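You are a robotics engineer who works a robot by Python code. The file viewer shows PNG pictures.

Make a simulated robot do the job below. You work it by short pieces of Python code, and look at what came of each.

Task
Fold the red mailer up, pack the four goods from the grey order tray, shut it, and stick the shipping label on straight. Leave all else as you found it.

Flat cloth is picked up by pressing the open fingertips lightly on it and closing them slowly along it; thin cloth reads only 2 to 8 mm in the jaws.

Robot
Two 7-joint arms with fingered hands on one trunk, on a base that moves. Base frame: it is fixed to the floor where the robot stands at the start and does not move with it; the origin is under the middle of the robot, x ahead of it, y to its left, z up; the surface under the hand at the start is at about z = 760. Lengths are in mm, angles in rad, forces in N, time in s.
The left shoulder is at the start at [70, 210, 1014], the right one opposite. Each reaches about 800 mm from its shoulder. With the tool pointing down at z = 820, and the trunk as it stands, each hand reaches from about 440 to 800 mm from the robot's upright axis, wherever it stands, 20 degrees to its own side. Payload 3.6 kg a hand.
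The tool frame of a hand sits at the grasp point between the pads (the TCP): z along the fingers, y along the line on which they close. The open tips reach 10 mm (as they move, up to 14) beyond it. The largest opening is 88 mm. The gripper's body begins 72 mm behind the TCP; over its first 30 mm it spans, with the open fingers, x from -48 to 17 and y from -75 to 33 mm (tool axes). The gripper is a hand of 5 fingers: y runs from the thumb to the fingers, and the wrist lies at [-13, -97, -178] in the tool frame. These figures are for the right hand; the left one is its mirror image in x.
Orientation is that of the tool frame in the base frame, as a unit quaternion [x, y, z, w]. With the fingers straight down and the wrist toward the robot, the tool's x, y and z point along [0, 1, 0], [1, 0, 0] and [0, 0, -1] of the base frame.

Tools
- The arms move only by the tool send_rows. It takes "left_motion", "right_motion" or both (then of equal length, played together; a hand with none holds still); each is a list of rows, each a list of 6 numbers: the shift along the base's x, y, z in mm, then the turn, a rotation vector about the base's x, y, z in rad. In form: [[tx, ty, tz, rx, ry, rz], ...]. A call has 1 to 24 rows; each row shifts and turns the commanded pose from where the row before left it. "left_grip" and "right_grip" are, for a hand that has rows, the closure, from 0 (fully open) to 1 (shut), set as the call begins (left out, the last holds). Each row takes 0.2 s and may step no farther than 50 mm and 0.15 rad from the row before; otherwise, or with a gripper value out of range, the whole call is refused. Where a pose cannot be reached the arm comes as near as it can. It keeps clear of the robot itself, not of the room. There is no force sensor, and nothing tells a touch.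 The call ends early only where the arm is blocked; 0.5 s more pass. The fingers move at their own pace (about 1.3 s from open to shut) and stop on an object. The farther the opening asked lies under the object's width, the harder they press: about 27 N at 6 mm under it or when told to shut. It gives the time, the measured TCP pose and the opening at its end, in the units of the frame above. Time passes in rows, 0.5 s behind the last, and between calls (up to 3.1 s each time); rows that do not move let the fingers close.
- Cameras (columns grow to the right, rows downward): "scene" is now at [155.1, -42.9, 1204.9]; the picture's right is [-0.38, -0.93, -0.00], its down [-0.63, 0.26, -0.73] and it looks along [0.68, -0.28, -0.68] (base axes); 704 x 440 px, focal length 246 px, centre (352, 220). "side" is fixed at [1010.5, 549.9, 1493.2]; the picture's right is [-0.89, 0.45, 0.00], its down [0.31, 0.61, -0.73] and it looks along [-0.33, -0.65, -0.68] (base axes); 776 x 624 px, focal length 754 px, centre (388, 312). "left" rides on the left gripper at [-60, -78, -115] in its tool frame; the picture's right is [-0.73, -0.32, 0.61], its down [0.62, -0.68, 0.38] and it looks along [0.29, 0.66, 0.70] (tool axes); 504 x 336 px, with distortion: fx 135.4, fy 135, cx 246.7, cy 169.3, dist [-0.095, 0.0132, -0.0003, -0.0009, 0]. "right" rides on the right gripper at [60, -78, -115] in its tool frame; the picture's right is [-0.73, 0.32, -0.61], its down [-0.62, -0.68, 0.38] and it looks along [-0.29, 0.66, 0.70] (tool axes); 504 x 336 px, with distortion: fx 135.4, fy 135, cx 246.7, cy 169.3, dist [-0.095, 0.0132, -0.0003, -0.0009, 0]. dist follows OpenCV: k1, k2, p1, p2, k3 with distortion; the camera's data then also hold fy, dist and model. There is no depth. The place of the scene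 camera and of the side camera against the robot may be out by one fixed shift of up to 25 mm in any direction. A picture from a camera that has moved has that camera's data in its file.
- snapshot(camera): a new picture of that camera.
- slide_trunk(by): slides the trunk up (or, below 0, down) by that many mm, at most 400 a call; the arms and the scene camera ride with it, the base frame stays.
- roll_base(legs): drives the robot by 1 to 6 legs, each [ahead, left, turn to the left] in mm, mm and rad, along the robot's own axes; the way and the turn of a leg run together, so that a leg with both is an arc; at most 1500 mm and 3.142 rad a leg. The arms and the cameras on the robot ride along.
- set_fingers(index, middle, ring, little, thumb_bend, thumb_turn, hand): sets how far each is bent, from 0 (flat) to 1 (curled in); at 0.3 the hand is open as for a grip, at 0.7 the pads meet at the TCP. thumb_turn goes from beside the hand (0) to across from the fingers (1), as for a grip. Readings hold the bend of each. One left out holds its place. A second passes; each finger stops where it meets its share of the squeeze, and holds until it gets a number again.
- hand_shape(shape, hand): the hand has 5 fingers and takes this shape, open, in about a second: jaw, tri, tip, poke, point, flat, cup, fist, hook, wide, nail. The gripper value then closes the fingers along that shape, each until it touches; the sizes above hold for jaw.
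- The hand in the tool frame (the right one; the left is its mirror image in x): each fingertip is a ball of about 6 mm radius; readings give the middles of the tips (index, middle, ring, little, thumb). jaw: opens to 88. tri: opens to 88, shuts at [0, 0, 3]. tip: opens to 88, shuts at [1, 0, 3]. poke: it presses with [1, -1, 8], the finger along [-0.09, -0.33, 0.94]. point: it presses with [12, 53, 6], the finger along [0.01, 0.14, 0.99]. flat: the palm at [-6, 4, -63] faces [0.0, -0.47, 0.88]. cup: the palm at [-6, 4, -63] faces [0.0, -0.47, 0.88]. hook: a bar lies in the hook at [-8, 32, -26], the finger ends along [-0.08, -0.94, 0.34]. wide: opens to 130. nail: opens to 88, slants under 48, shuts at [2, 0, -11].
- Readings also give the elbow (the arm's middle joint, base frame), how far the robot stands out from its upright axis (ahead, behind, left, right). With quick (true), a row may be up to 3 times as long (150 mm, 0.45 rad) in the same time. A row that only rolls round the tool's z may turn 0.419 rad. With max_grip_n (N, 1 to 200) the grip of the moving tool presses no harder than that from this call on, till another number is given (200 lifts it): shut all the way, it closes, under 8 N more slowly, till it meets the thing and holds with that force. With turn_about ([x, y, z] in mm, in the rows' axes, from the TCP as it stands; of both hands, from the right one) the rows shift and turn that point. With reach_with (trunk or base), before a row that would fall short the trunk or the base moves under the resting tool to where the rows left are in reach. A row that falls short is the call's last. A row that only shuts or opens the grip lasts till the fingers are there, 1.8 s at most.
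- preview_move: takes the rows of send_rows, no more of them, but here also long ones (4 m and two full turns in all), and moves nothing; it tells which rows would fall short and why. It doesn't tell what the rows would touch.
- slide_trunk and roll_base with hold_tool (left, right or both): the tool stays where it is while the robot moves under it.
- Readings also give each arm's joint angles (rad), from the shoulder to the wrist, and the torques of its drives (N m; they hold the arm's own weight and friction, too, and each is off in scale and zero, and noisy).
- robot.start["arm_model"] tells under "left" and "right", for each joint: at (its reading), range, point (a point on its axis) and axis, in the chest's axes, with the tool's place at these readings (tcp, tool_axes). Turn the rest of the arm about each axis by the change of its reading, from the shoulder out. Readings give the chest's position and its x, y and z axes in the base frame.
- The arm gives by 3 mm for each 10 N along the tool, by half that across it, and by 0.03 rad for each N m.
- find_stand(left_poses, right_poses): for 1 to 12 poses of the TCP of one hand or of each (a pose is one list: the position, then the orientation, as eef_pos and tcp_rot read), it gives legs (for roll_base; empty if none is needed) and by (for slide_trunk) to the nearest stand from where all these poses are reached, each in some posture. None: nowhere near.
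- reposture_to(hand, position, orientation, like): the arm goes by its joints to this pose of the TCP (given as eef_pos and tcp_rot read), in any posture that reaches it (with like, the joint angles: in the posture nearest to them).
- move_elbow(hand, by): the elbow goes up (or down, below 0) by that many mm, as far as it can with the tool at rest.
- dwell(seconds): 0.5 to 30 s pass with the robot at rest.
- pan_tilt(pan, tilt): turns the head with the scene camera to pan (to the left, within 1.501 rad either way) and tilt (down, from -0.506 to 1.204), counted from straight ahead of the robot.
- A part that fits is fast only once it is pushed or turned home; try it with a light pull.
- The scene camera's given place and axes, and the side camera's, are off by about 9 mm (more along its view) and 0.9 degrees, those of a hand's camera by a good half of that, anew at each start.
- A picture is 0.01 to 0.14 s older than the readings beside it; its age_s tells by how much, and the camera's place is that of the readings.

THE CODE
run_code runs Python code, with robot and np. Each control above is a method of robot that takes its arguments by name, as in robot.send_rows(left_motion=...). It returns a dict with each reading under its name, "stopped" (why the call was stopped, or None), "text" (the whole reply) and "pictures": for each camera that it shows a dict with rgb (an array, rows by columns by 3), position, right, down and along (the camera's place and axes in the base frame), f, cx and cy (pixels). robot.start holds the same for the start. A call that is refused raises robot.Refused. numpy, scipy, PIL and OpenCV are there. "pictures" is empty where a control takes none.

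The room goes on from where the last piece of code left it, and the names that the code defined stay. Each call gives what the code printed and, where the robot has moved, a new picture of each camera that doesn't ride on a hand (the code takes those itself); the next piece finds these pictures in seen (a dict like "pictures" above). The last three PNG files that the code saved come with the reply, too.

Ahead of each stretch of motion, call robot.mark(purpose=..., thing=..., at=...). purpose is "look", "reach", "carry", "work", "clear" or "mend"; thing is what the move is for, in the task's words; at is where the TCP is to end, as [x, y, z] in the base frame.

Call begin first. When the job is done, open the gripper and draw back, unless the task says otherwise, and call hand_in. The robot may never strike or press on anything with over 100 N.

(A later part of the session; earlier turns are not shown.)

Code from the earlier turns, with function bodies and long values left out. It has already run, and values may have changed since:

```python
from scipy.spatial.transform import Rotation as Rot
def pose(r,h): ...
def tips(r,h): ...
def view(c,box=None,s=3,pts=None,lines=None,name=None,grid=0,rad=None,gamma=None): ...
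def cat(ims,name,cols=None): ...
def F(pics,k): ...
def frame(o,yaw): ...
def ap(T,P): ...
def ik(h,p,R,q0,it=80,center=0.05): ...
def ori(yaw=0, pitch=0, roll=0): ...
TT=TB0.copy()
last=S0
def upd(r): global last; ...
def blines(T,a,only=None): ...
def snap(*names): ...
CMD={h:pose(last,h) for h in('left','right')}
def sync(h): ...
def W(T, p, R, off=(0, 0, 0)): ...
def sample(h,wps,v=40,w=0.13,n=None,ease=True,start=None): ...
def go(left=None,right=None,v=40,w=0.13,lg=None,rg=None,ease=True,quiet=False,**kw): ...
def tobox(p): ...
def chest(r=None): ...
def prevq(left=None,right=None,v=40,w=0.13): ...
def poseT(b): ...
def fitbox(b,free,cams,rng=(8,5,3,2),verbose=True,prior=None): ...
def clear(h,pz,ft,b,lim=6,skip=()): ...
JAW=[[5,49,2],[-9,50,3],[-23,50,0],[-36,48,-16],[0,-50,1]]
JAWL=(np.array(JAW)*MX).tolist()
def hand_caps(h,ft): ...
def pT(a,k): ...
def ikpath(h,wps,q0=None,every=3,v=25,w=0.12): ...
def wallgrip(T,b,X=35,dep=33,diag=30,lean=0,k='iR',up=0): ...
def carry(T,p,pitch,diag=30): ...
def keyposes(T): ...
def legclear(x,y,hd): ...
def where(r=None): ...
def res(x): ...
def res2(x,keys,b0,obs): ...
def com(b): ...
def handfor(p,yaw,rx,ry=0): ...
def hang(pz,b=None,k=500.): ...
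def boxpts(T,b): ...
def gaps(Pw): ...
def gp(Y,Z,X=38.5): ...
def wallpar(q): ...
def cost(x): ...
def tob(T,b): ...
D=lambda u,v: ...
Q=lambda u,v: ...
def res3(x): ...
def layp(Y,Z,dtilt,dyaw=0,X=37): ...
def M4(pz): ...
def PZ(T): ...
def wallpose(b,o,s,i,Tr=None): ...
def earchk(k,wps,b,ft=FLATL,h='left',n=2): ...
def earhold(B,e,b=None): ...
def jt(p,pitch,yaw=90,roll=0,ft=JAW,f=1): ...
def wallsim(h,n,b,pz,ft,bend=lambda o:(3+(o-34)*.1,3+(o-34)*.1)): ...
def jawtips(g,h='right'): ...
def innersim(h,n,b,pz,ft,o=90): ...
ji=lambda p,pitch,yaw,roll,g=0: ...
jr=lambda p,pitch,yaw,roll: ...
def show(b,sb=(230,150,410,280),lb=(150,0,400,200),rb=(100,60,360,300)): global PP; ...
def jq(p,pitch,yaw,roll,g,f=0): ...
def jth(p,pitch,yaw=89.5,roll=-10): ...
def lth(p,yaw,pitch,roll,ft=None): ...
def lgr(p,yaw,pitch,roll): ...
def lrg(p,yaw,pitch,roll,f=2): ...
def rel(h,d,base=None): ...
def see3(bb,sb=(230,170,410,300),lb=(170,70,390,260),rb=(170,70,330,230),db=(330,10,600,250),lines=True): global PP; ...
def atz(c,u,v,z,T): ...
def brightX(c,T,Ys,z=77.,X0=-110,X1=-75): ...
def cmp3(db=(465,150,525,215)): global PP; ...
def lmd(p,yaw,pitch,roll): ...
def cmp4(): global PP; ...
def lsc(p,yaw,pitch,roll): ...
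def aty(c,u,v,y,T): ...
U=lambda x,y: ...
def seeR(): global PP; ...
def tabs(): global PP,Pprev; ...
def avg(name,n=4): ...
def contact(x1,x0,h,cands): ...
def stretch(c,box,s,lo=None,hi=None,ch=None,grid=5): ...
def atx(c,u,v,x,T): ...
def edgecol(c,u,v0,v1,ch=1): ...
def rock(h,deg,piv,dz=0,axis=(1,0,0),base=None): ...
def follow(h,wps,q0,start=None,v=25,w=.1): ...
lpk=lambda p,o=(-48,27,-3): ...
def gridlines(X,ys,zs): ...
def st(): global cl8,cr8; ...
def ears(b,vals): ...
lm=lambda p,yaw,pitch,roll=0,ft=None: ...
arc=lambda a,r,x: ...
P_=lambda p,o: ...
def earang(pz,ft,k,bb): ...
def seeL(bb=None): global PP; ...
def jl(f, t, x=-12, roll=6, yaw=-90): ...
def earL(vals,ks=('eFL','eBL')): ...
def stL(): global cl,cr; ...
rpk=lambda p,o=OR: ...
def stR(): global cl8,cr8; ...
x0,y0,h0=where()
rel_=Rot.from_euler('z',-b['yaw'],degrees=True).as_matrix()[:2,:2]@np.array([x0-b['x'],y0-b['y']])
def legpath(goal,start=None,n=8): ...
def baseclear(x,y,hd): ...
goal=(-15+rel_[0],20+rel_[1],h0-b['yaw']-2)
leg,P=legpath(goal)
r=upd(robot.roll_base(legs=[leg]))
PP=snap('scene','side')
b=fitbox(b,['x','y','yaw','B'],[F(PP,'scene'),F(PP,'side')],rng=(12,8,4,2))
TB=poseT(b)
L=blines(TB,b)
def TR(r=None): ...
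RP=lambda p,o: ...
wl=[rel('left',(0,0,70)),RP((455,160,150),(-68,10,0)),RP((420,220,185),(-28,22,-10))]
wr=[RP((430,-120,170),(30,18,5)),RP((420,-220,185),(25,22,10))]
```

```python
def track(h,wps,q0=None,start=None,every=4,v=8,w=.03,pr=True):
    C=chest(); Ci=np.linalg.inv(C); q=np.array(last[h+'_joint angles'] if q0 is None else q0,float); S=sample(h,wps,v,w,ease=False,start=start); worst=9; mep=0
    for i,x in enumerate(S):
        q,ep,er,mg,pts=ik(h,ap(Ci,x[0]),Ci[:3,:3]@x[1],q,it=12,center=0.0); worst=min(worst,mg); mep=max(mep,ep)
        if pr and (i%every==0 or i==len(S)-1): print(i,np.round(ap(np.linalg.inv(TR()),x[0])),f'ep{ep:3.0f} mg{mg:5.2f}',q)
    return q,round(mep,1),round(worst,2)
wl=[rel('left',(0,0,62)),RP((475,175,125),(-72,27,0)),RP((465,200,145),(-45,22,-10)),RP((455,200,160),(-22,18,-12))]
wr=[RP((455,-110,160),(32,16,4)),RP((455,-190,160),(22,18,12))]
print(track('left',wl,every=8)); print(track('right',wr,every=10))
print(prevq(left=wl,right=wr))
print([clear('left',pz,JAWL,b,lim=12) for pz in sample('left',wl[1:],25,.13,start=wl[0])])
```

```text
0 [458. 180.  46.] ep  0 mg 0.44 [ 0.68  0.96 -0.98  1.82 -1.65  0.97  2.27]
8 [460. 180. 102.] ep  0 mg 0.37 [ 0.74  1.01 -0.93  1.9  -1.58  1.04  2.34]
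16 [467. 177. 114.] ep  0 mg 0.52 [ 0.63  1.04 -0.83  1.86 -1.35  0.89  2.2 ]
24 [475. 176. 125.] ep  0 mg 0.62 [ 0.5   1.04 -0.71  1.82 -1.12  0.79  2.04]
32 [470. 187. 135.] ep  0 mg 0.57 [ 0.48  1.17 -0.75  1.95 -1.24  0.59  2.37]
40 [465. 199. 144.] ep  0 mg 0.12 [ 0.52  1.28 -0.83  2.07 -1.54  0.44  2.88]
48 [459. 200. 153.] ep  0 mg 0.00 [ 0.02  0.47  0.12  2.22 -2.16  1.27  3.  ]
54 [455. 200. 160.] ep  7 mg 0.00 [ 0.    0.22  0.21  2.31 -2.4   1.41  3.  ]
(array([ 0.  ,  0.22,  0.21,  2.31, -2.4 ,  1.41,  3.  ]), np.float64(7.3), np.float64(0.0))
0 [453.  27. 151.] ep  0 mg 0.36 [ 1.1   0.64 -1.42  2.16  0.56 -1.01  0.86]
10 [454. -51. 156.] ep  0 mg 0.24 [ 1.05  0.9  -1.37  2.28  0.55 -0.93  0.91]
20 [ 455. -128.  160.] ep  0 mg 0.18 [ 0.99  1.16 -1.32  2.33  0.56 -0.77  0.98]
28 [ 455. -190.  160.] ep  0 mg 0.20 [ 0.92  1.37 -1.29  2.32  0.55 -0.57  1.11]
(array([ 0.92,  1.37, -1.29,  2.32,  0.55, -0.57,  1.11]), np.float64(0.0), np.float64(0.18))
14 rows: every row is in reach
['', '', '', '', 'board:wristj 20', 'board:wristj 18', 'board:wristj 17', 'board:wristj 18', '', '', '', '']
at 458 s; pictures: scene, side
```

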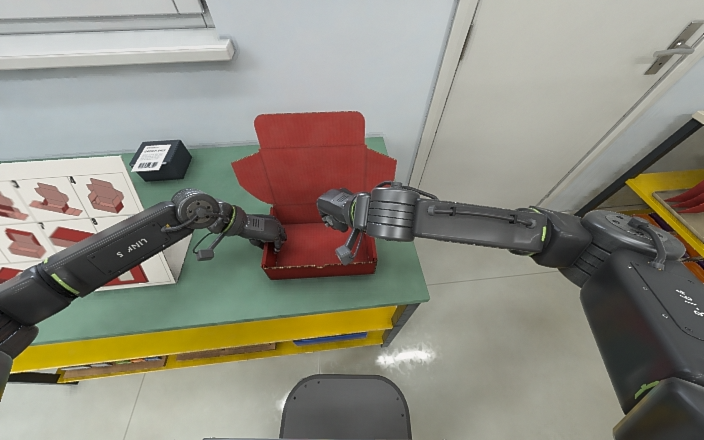

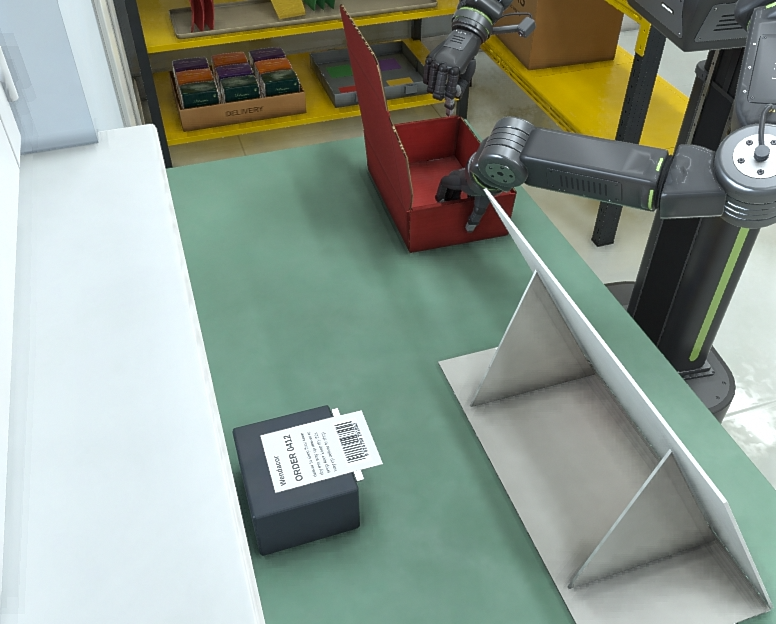

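```python
for wl in ([rel('left',(0,0,62)),RP((475,165,118),(-66,32,-6)),RP((465,175,120),(-38,38,-18)),RP((455,190,140),(-20,20,-18))],
           [rel('left',(0,0,62)),RP((475,165,118),(-60,28,-15)),RP((465,175,120),(-35,28,-25)),RP((455,190,140),(-20,18,-18))],
           [rel('left',(0,0,62)),RP((478,160,115),(-66,36,0)),RP((470,170,115),(-38,44,-10)),RP((455,190,140),(-20,20,-15))]):
    print(track('left',wl,every=8)); print(prevq(left=wl,right=wr)); print([clear('left',pz,JAWL,b,lim=12) for pz in sample('left',wl[1:],25,.13,start=wl[0])])
```

```text
0 [458. 180.  46.] ep  0 mg 0.44 [ 0.68  0.96 -0.98  1.82 -1.65  0.97  2.27]
8 [459. 179. 101.] ep  0 mg 0.37 [ 0.74  1.   -0.93  1.9  -1.59  1.04  2.35]
16 [465. 174. 108.] ep  0 mg 0.53 [ 0.63  1.04 -0.84  1.87 -1.4   0.88  2.26]
24 [471. 168. 114.] ep  0 mg 0.66 [ 0.49  1.04 -0.74  1.83 -1.18  0.75  2.14]
32 [473. 167. 118.] ep  0 mg 0.65 [ 0.35  1.05 -0.65  1.86 -1.05  0.59  2.1 ]
40 [469. 171. 119.] ep  0 mg 0.54 [ 0.23  1.12 -0.65  1.97 -1.05  0.3   2.23]
48 [465. 176. 121.] ep  0 mg 0.43 [ 0.37  1.25 -0.94  2.08 -1.04 -0.07  2.4 ]
56 [458. 185. 134.] ep  0 mg 0.28 [ 1.15  1.35 -1.72  2.23 -0.12 -0.34  1.76]
60 [455. 190. 140.] ep  0 mg 0.23 [ 1.31  1.35 -1.81  2.28  0.17 -0.47  1.58]
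(array([ 1.31,  1.35, -1.81,  2.28,  0.17, -0.47,  1.58]), np.float64(0.0), np.float64(0.23))
15 rows: every row is in reach
['', '', '', '', '', 'oL:thumb 11 | sL:thumb 11', 'oL:thumb 9 | sL:thumb 9 | board:wristj 21', 'oL:thumb 8 | sL:thumb 8 | board:wristj 21', 'eFL:thumb 10 | oL:thumb 6 | sL:thumb 6 | iL:thumb 12', 'eFL:thumb 9 | oL:thumb 4 | sL:thumb 4 | iL:thumb 10', 'oL:thumb 10 | sL:thumb 10', '', '', '']
0 [458. 180.  46.] ep  0 mg 0.44 [ 0.68  0.96 -0.98  1.82 -1.65  0.97  2.27]
8 [459. 179. 101.] ep  0 mg 0.37 [ 0.74  1.   -0.93  1.9  -1.59  1.04  2.36]
16 [465. 174. 107.] ep  0 mg 0.50 [ 0.66  1.03 -0.86  1.86 -1.43  0.91  2.36]
24 [470. 169. 113.] ep  0 mg 0.63 [ 0.55  1.04 -0.79  1.84 -1.28  0.78  2.35]
32 [474. 166. 118.] ep  0 mg 0.64 [ 0.44  1.05 -0.72  1.84 -1.14  0.64  2.36]
40 [469. 171. 119.] ep  0 mg 0.34 [ 0.4   1.15 -0.78  1.97 -1.27  0.37  2.66]
48 [463. 177. 123.] ep  0 mg 0.38 [ 1.5   1.27 -2.13  2.1  -0.88 -0.17  2.62]
56 [455. 190. 140.] ep  0 mg 0.00 [ 1.98  1.2  -2.57  2.28 -0.1  -0.45  2.03]
(array([ 1.98,  1.2 , -2.57,  2.28, -0.1 , -0.45,  2.03]), np.float64(0.3), np.float64(0.0))
14 rows: every row is in reach
['', '', '', '', '', '', 'oL:thumb 12 | sL:thumb 12', 'oL:thumb 11 | sL:thumb 11', 'oL:thumb 11 | sL:thumb 11', 'oL:thumb 11 | sL:thumb 11', '', '', '']
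0 [458. 180.  46.] ep  0 mg 0.44 [ 0.68  0.96 -0.98  1.82 -1.65  0.97  2.27]
8 [459. 179. 101.] ep  0 mg 0.38 [ 0.74  1.01 -0.93  1.91 -1.59  1.03  2.34]
16 [466. 172. 106.] ep  0 mg 0.57 [ 0.61  1.04 -0.84  1.88 -1.41  0.84  2.22]
24 [473. 165. 111.] ep  0 mg 0.66 [ 0.45  1.03 -0.72  1.85 -1.18  0.7   2.04]
32 [477. 161. 115.] ep  0 mg 0.66 [ 0.28  1.   -0.6   1.86 -1.    0.56  1.9 ]
40 [473. 166. 115.] ep  0 mg 0.55 [ 0.13  1.04 -0.55  1.97 -0.98  0.28  1.96]
48 [470. 170. 115.] ep  0 mg 0.45 [ 0.02  1.06 -0.56  2.06 -0.97 -0.02  2.01]
56 [463. 180. 127.] ep  0 mg 0.30 [ 0.64  1.31 -1.23  2.21 -0.32 -0.33  1.73]
64 [455. 190. 140.] ep  0 mg 0.21 [ 0.95  1.34 -1.42  2.3   0.28 -0.54  1.38]
(array([ 0.95,  1.34, -1.42,  2.3 ,  0.28, -0.54,  1.38]), np.float64(0.0), np.float64(0.21))
16 rows: every row is in reach
['', '', '', '', 'oL:thumb 11 | sL:thumb 11', 'oL:thumb 3 | sL:thumb 3 | iL:thumb 10', 'eFL:thumb 9 | oL:thumb 1 | sL:thumb 1 | iL:thumb 8', 'eFL:thumb 6 | oL:thumb -1 | sL:thumb -1 | iL:thumb 6', 'eFL:thumb 3 | oL:thumb -3 | sL:thumb -3 | iL:thumb 4', 'eFL:thumb -0 | oL:thumb -5 | sL:thumb -5 | iL:thumb 2', 'eFL:thumb 2 | oL:thumb -2 | sL:thumb -2 | iL:thumb 3', 'oL:thumb 9 | sL:thumb 9', '', '', '']
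at 458 s; pictures: scene, side
```

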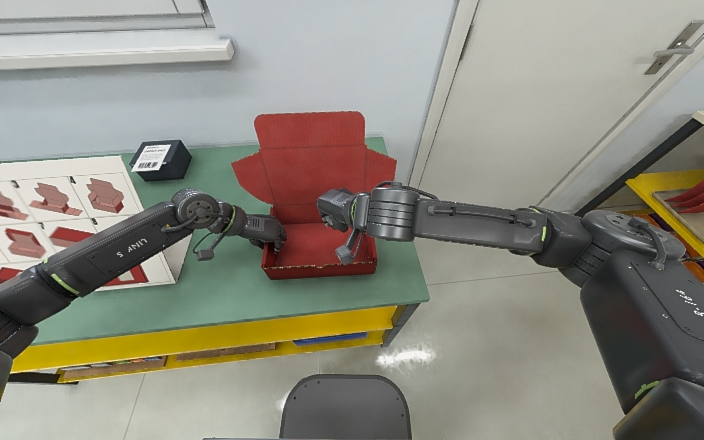

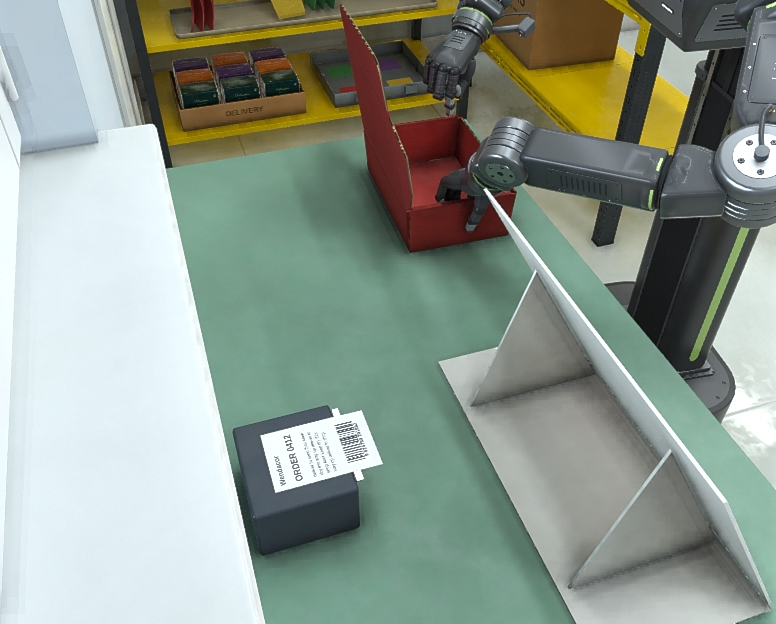

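```python
wl=[rel('left',(0,0,66)),RP((472,165,128),(-66,32,-6)),RP((463,175,132),(-38,38,-18)),RP((450,190,150),(-20,20,-18))]
print(track('left',wl,pr=False))
pv=prevq(left=wl,right=wr); print(pv); assert 'every row' in pv
robot.mark(purpose='clear',thing='red mailer',at=list(map(float,wl[-1][0])))
go(left=[CMD['left']],lg=0.55,max_grip_n=200,quiet=True)
go(left=wl,right=wr,v=35)
assert last['left_joint angles'][5]<0
l1,P1=legpath((-560,200,0)); l2,P2=legpath((-545,965,0),start=(-560,200,0))
def handpts(h): 
    N,P,Rr=hand_caps(h,last[h+'_fingertips']); pz=pose(last,h); return ap(np.linalg.inv(TR()),pz[0]+P@pz[1].T),Rr
def drivegap(P):
    o=[]
    for p in P:
        T=frame((p[0],p[1],0),np.radians(p[2])); g=999
        for h in('left','right'):
            Q,Rr=handpts(h); Q=ap(T,Q); m=(Q[:,1]>340)&(Q[:,1]<780)&(Q[:,2]<290)
            if m.any(): g=min(g,((-80+.572*Q[m,2]-Q[m,0])*.87-Rr[m]).min())
        o.append(round(g))
    return o
print(drivegap(P1),drivegap(P2),[round(baseclear(*p)) for p in P1])
```

```text
(array([ 1.34,  1.37, -1.82,  2.32,  0.22, -0.48,  1.54]), np.float64(0.0), np.float64(0.2))
15 rows: every row is in reach
left tcp(box) [-21.3  129.48 148.59] err [-1.34  0.71 -1.4 ] rot err [ 0. -0.  0.] open 39.2 q [1.398, 1.379, -1.892, 2.318, 0.192, -0.471, 1.571] tau [7.61, 0.58, 6.16, 1.86, -0.13, 0.18, -0.08]
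right tcp(box) [ -39.9  -251.64  160.29] err [ 0.68 -0.94  0.3 ] rot err [-0.    0.01  0.  ] open 0.0 q [0.89, 1.363, -1.253, 2.316, 0.562, -0.583, 1.089] tau [6.01, 7.04, 4.47, 1.21, -0.33, 0.63, 0.09]
[999, 999, 999, 174, 74, 45, 56, 67] [67, 66, 64, 62, 80, 78, 76, 75] [48, 56, 65, 74, 84, 95, 105, 117]
at 463 s; pictures: scene, side
```

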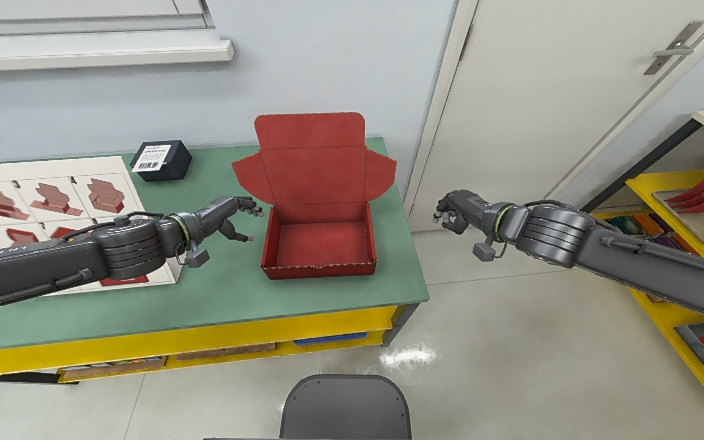

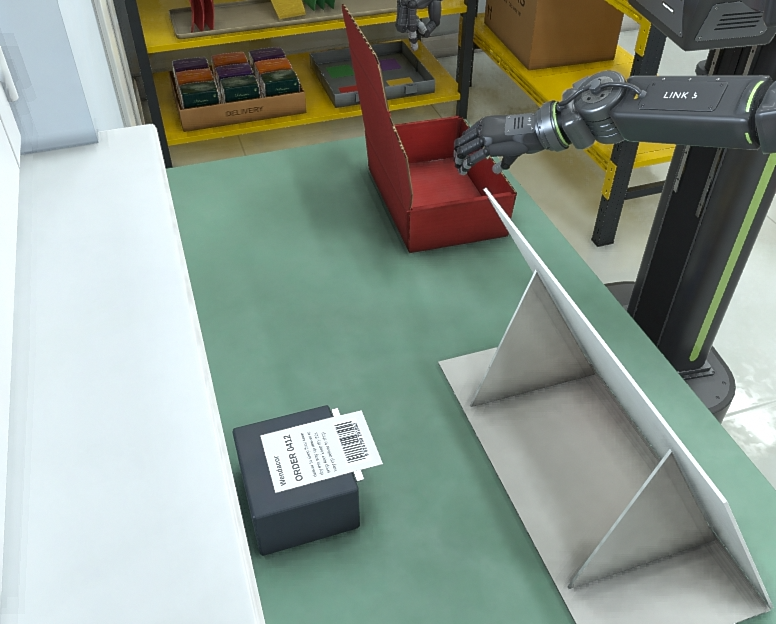

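```python
import inspect
print(l1,l2)
print(where())
```

```text
[-68.3154377930807, 192.96612259961867, 0.12391837689159739] [15.0, 765.0, 0.0]
[-503.8    3.3   -7.1]
at 463 s; pictures: none, as the robot has not moved
```

```python
sc=avg('scene');sd=avg('side')
view(sc,s=2,name='a.png'); view(sd,s=1.6,name='b.png')
print({k:v for k,v in last.items() if k not in ('pictures','text')})
```

```text
{'stopped': None, 'clock': 463.0, 'left_eef_pos': [452.4, -252.2, 908.8], 'left_tcp_rot': [0.853, 0.469, -0.057, 0.222], 'left_opening': 39.2, 'left_shape': 'jaw', 'left_bend': [0.52, 0.52, 0.52, 0.52, 0.52, 1.0], 'left_fingertips': [[-5.0, 26.3, 3.2], [8.3, 26.5, 4.4], [23.3, 25.7, 0.1], [35.8, 28.6, -10.1], [0.6, -27.4, 2.0]], 'left_joint angles': [1.398, 1.379, -1.892, 2.318, 0.192, -0.471, 1.571], 'left_joint torques': [7.61, 0.58, 6.16, 1.86, -0.13, 0.18, -0.08], 'left_elbow': [256.9, 131.7, 1138.1], 'right_eef_pos': [356.4, -621.5, 920.5], 'right_tcp_rot': [0.667, 0.722, 0.183, 0.025], 'right_opening': 0.0, 'right_shape': 'poke', 'right_bend': [0.71, 0.93, 0.95, 0.96, 1.0, 1.0], 'right_fingertips': [[1.9, 1.1, 1.9], [-8.1, -2.8, -39.2], [-21.2, -6.4, -45.9], [-31.4, -6.7, -52.0], [5.3, -2.9, -35.0]], 'right_joint angles': [0.89, 1.363, -1.253, 2.316, 0.562, -0.583, 1.089], 'right_joint torques': [6.01, 7.04, 4.47, 1.21, -0.33, 0.63, 0.09], 'right_elbow': [-27.1, -837.7, 1110.6], "left joints allow a turn about the tool's z of": [5.585, -1.745], "right joints allow a turn about the tool's z of": [0.873, -0.175], 'trunk travel left (down, up)': [-697.0, 243.0], 'robot x, y, heading': [-31.0, -314.8, -0.273], 'stands out': [497.0, 267.0, 574.0, 572.0], 'chest position': [-27.1, -313.1, 1160.7], 'chest axes': [[0.9626, -0.271, -0.0018], [0.271, 0.9626, -0.0001], [0.0017,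 -0.0004, 1.0]], 'head pan, tilt': [-0.002, 0.949]}
at 463 s; pictures: a.png, b.png
```

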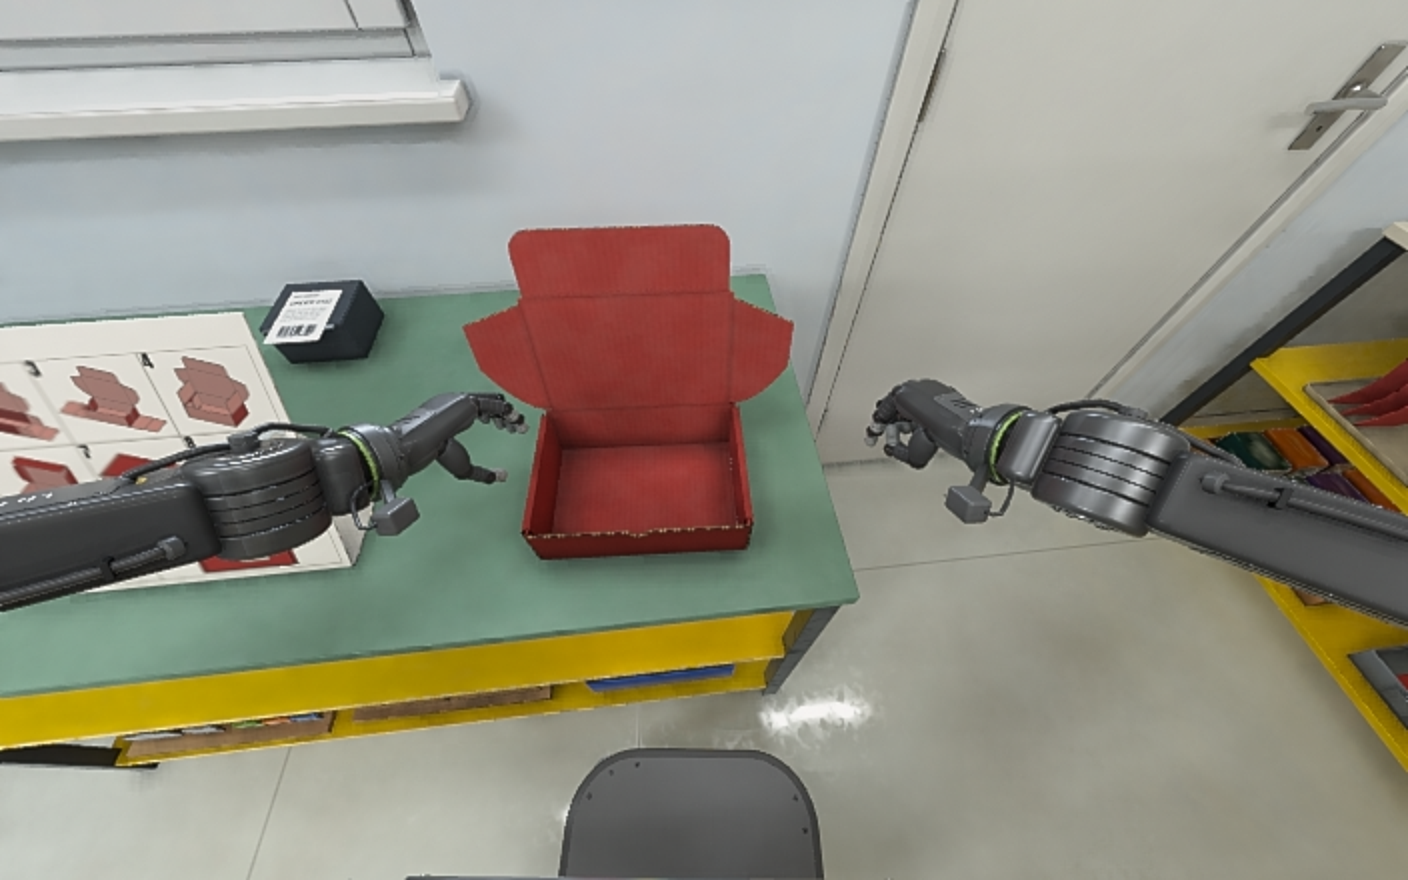

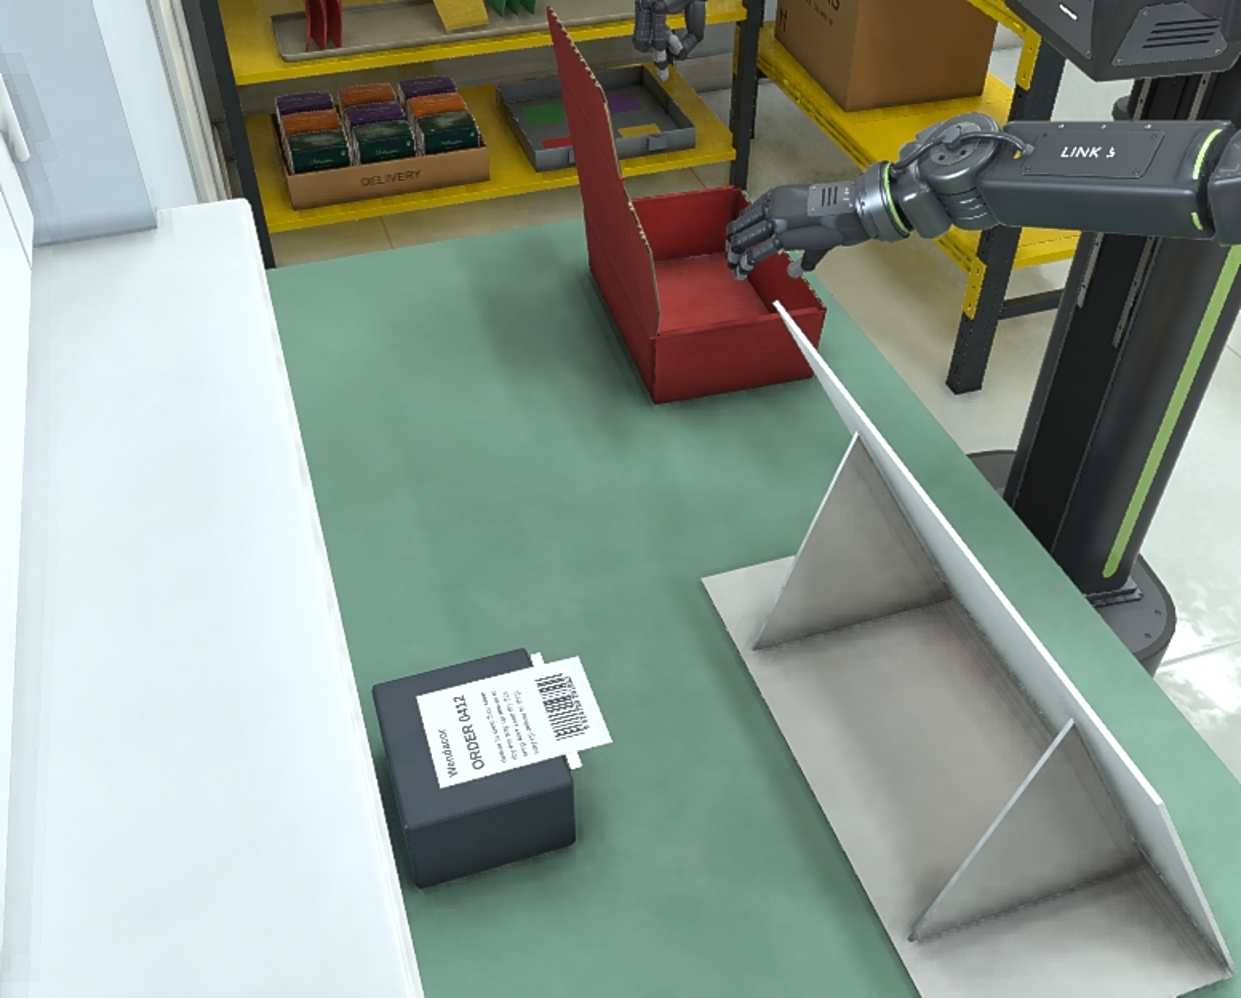

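```python
robot.mark(purpose='reach',thing='goods in the grey order tray',at=[float(x) for x in ap(TT,(-90,965,150))])
upd(robot.roll_base(legs=[l1,l2])); sync('left'); sync('right')
print(where(), last['chest position'], last['stopped'])
sc=avg('scene'); cl=avg('left'); cr=avg('right')
view(sc,s=2,name='a.png'); cat([view(cl,s=1.6),view(cr,s=1.6)],'b.png')
```

```text
[-549.8  954.4    0.4] [68.0, 630.4, 1161.7] None
at 469 s; pictures: scene, side, a.png, b.png
```

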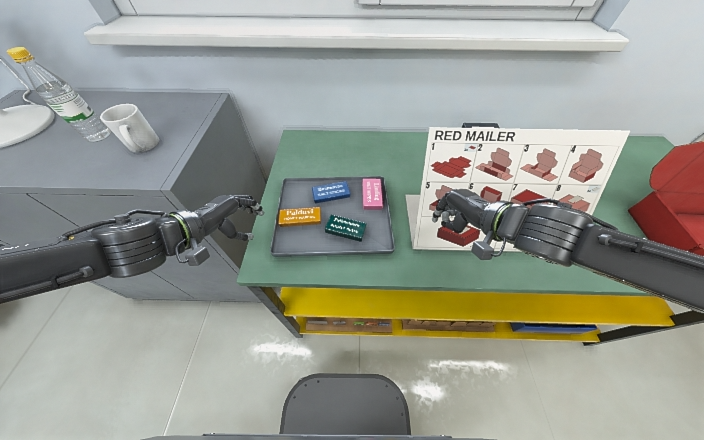

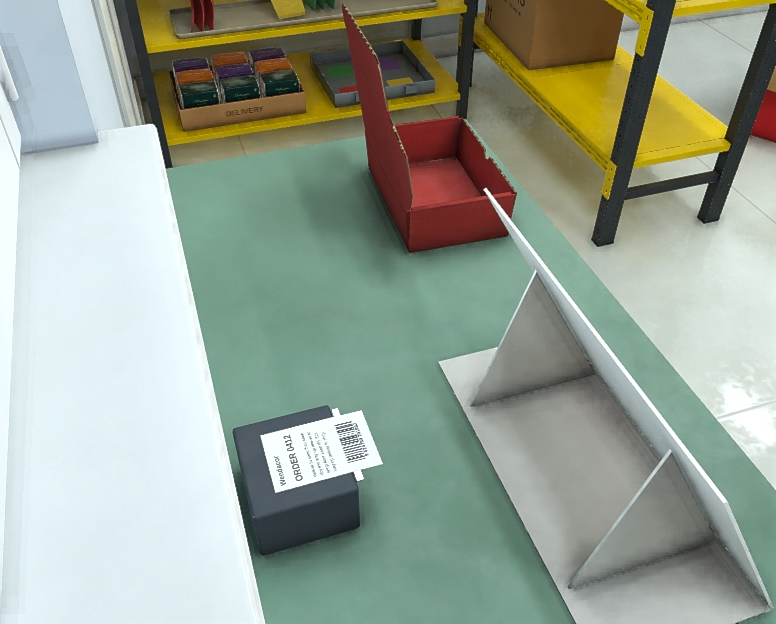

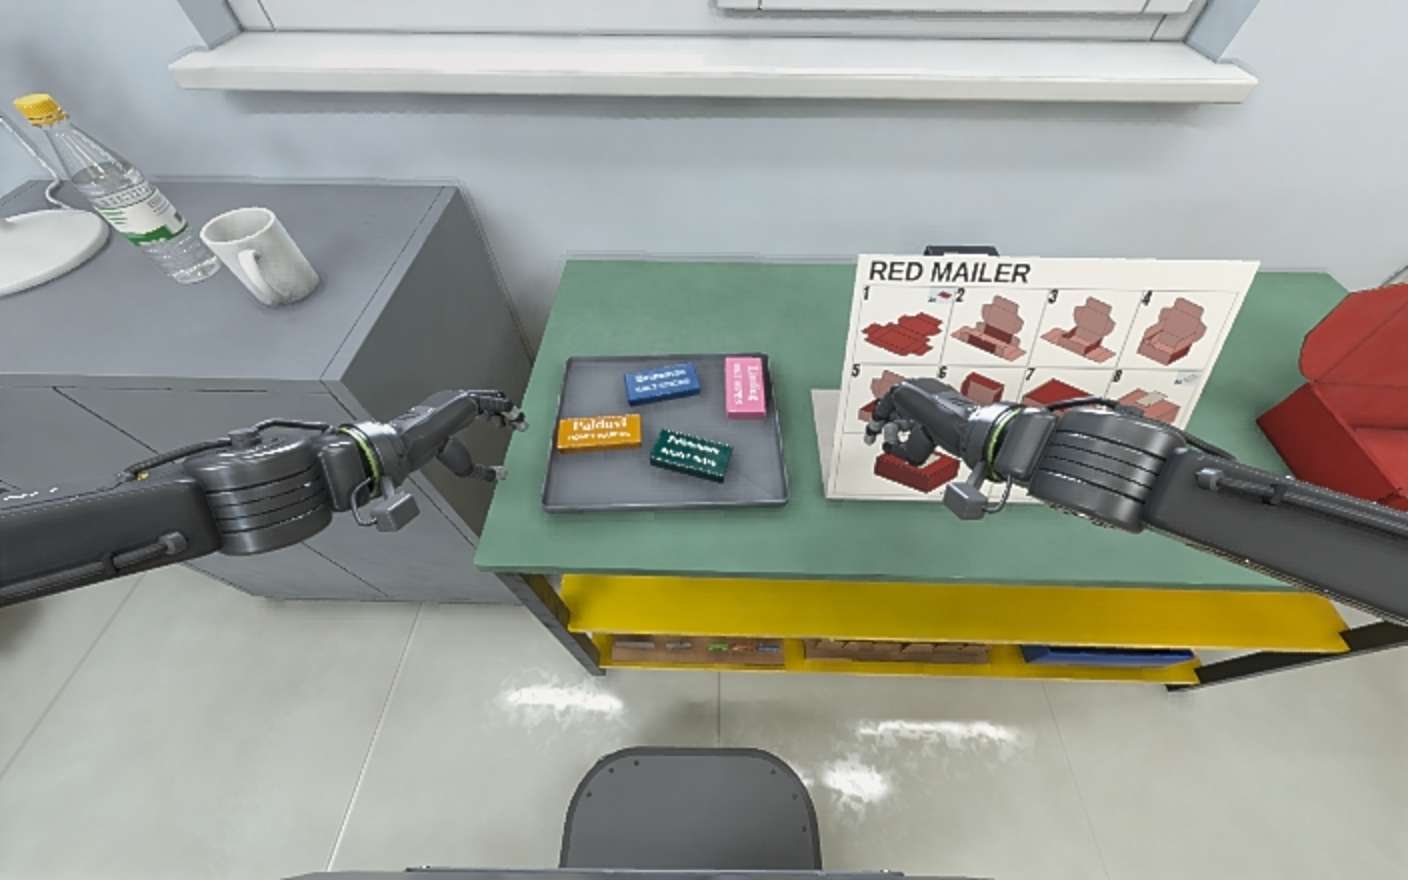

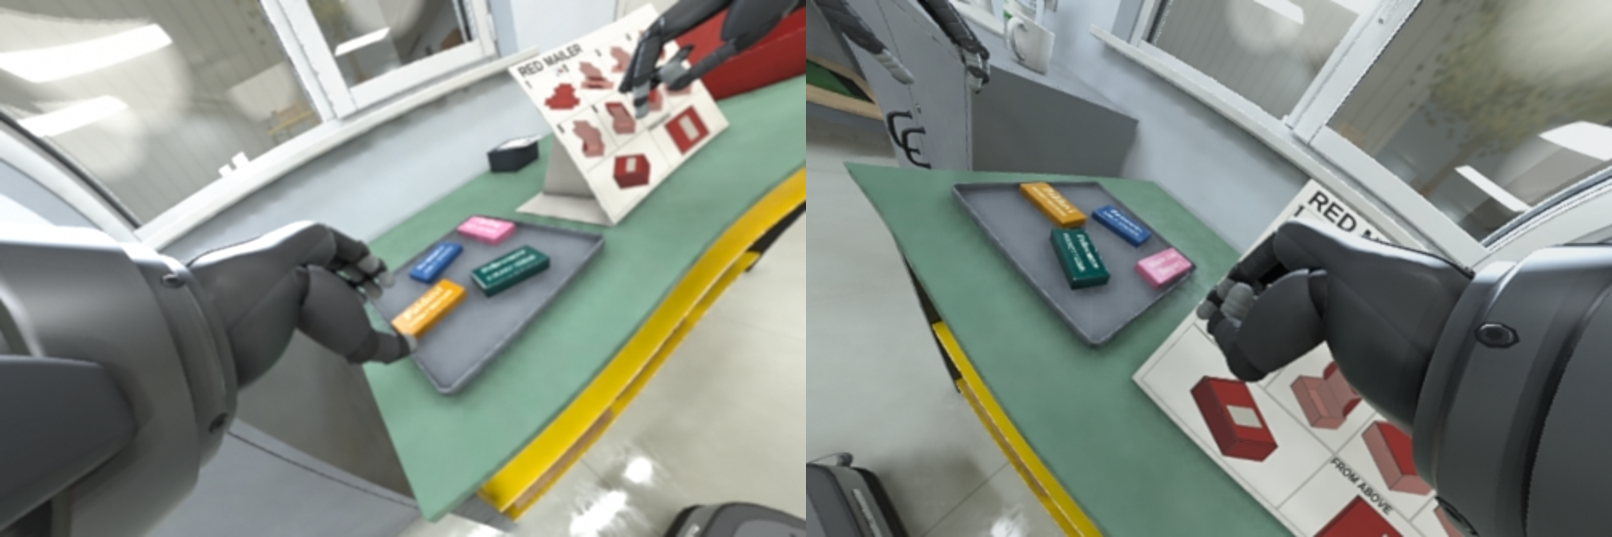

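```python
sc=avg('scene',8); cl=avg('left',8); cr=avg('right',8)
view(sc,(262,165,412,265),s=9,grid=10,name='a.png')
cat([view(cl,(230,120,390,255),s=6,grid=10),view(cr,(80,100,260,225),s=6,grid=10)],'b.png')
view(sc,(405,120,640,260),s=6,name='c.png')
```

```text
at 469 s; pictures: a.png, c.png
```

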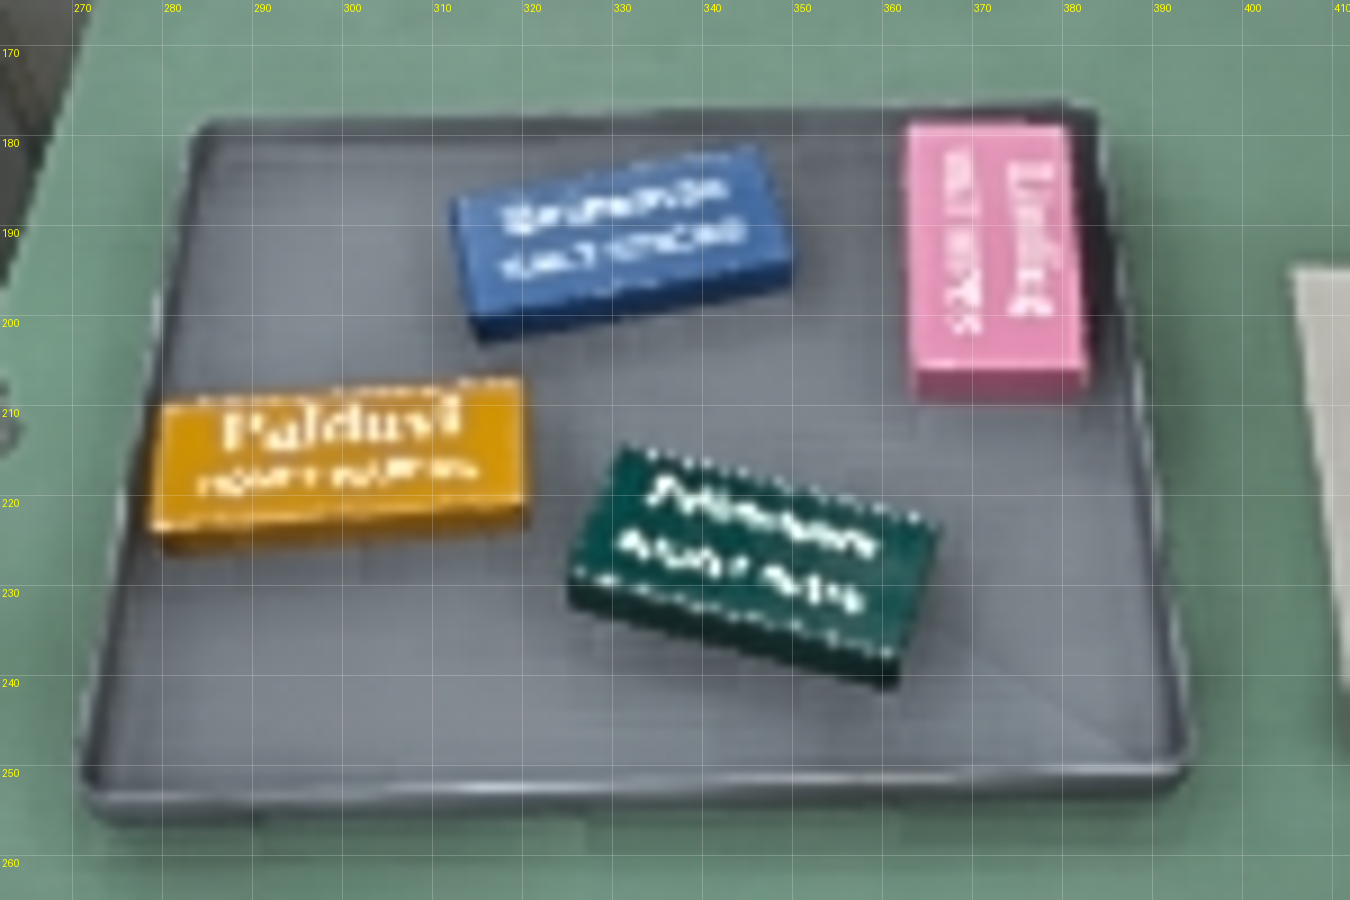

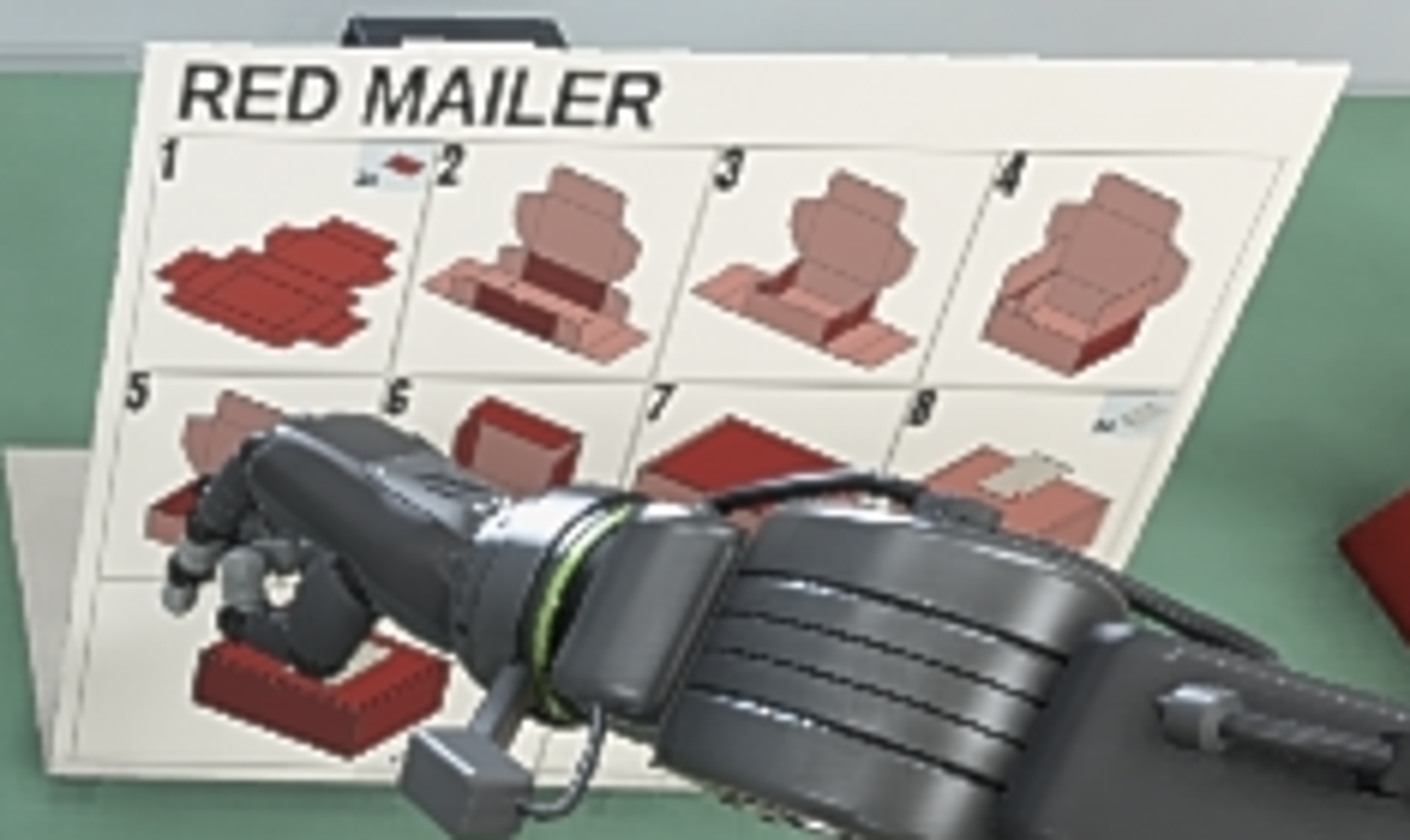

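View /tmp/b.png

```text
The path /tmp/b.png does not exist. Please provide a valid path.
```

```python
view(cl,(230,120,390,255),s=8,grid=10,name='d.png');view(cr,(80,100,260,225),s=8,grid=10,name='e.png')
```

```text
at 469 s; pictures: d.png, e.png
```

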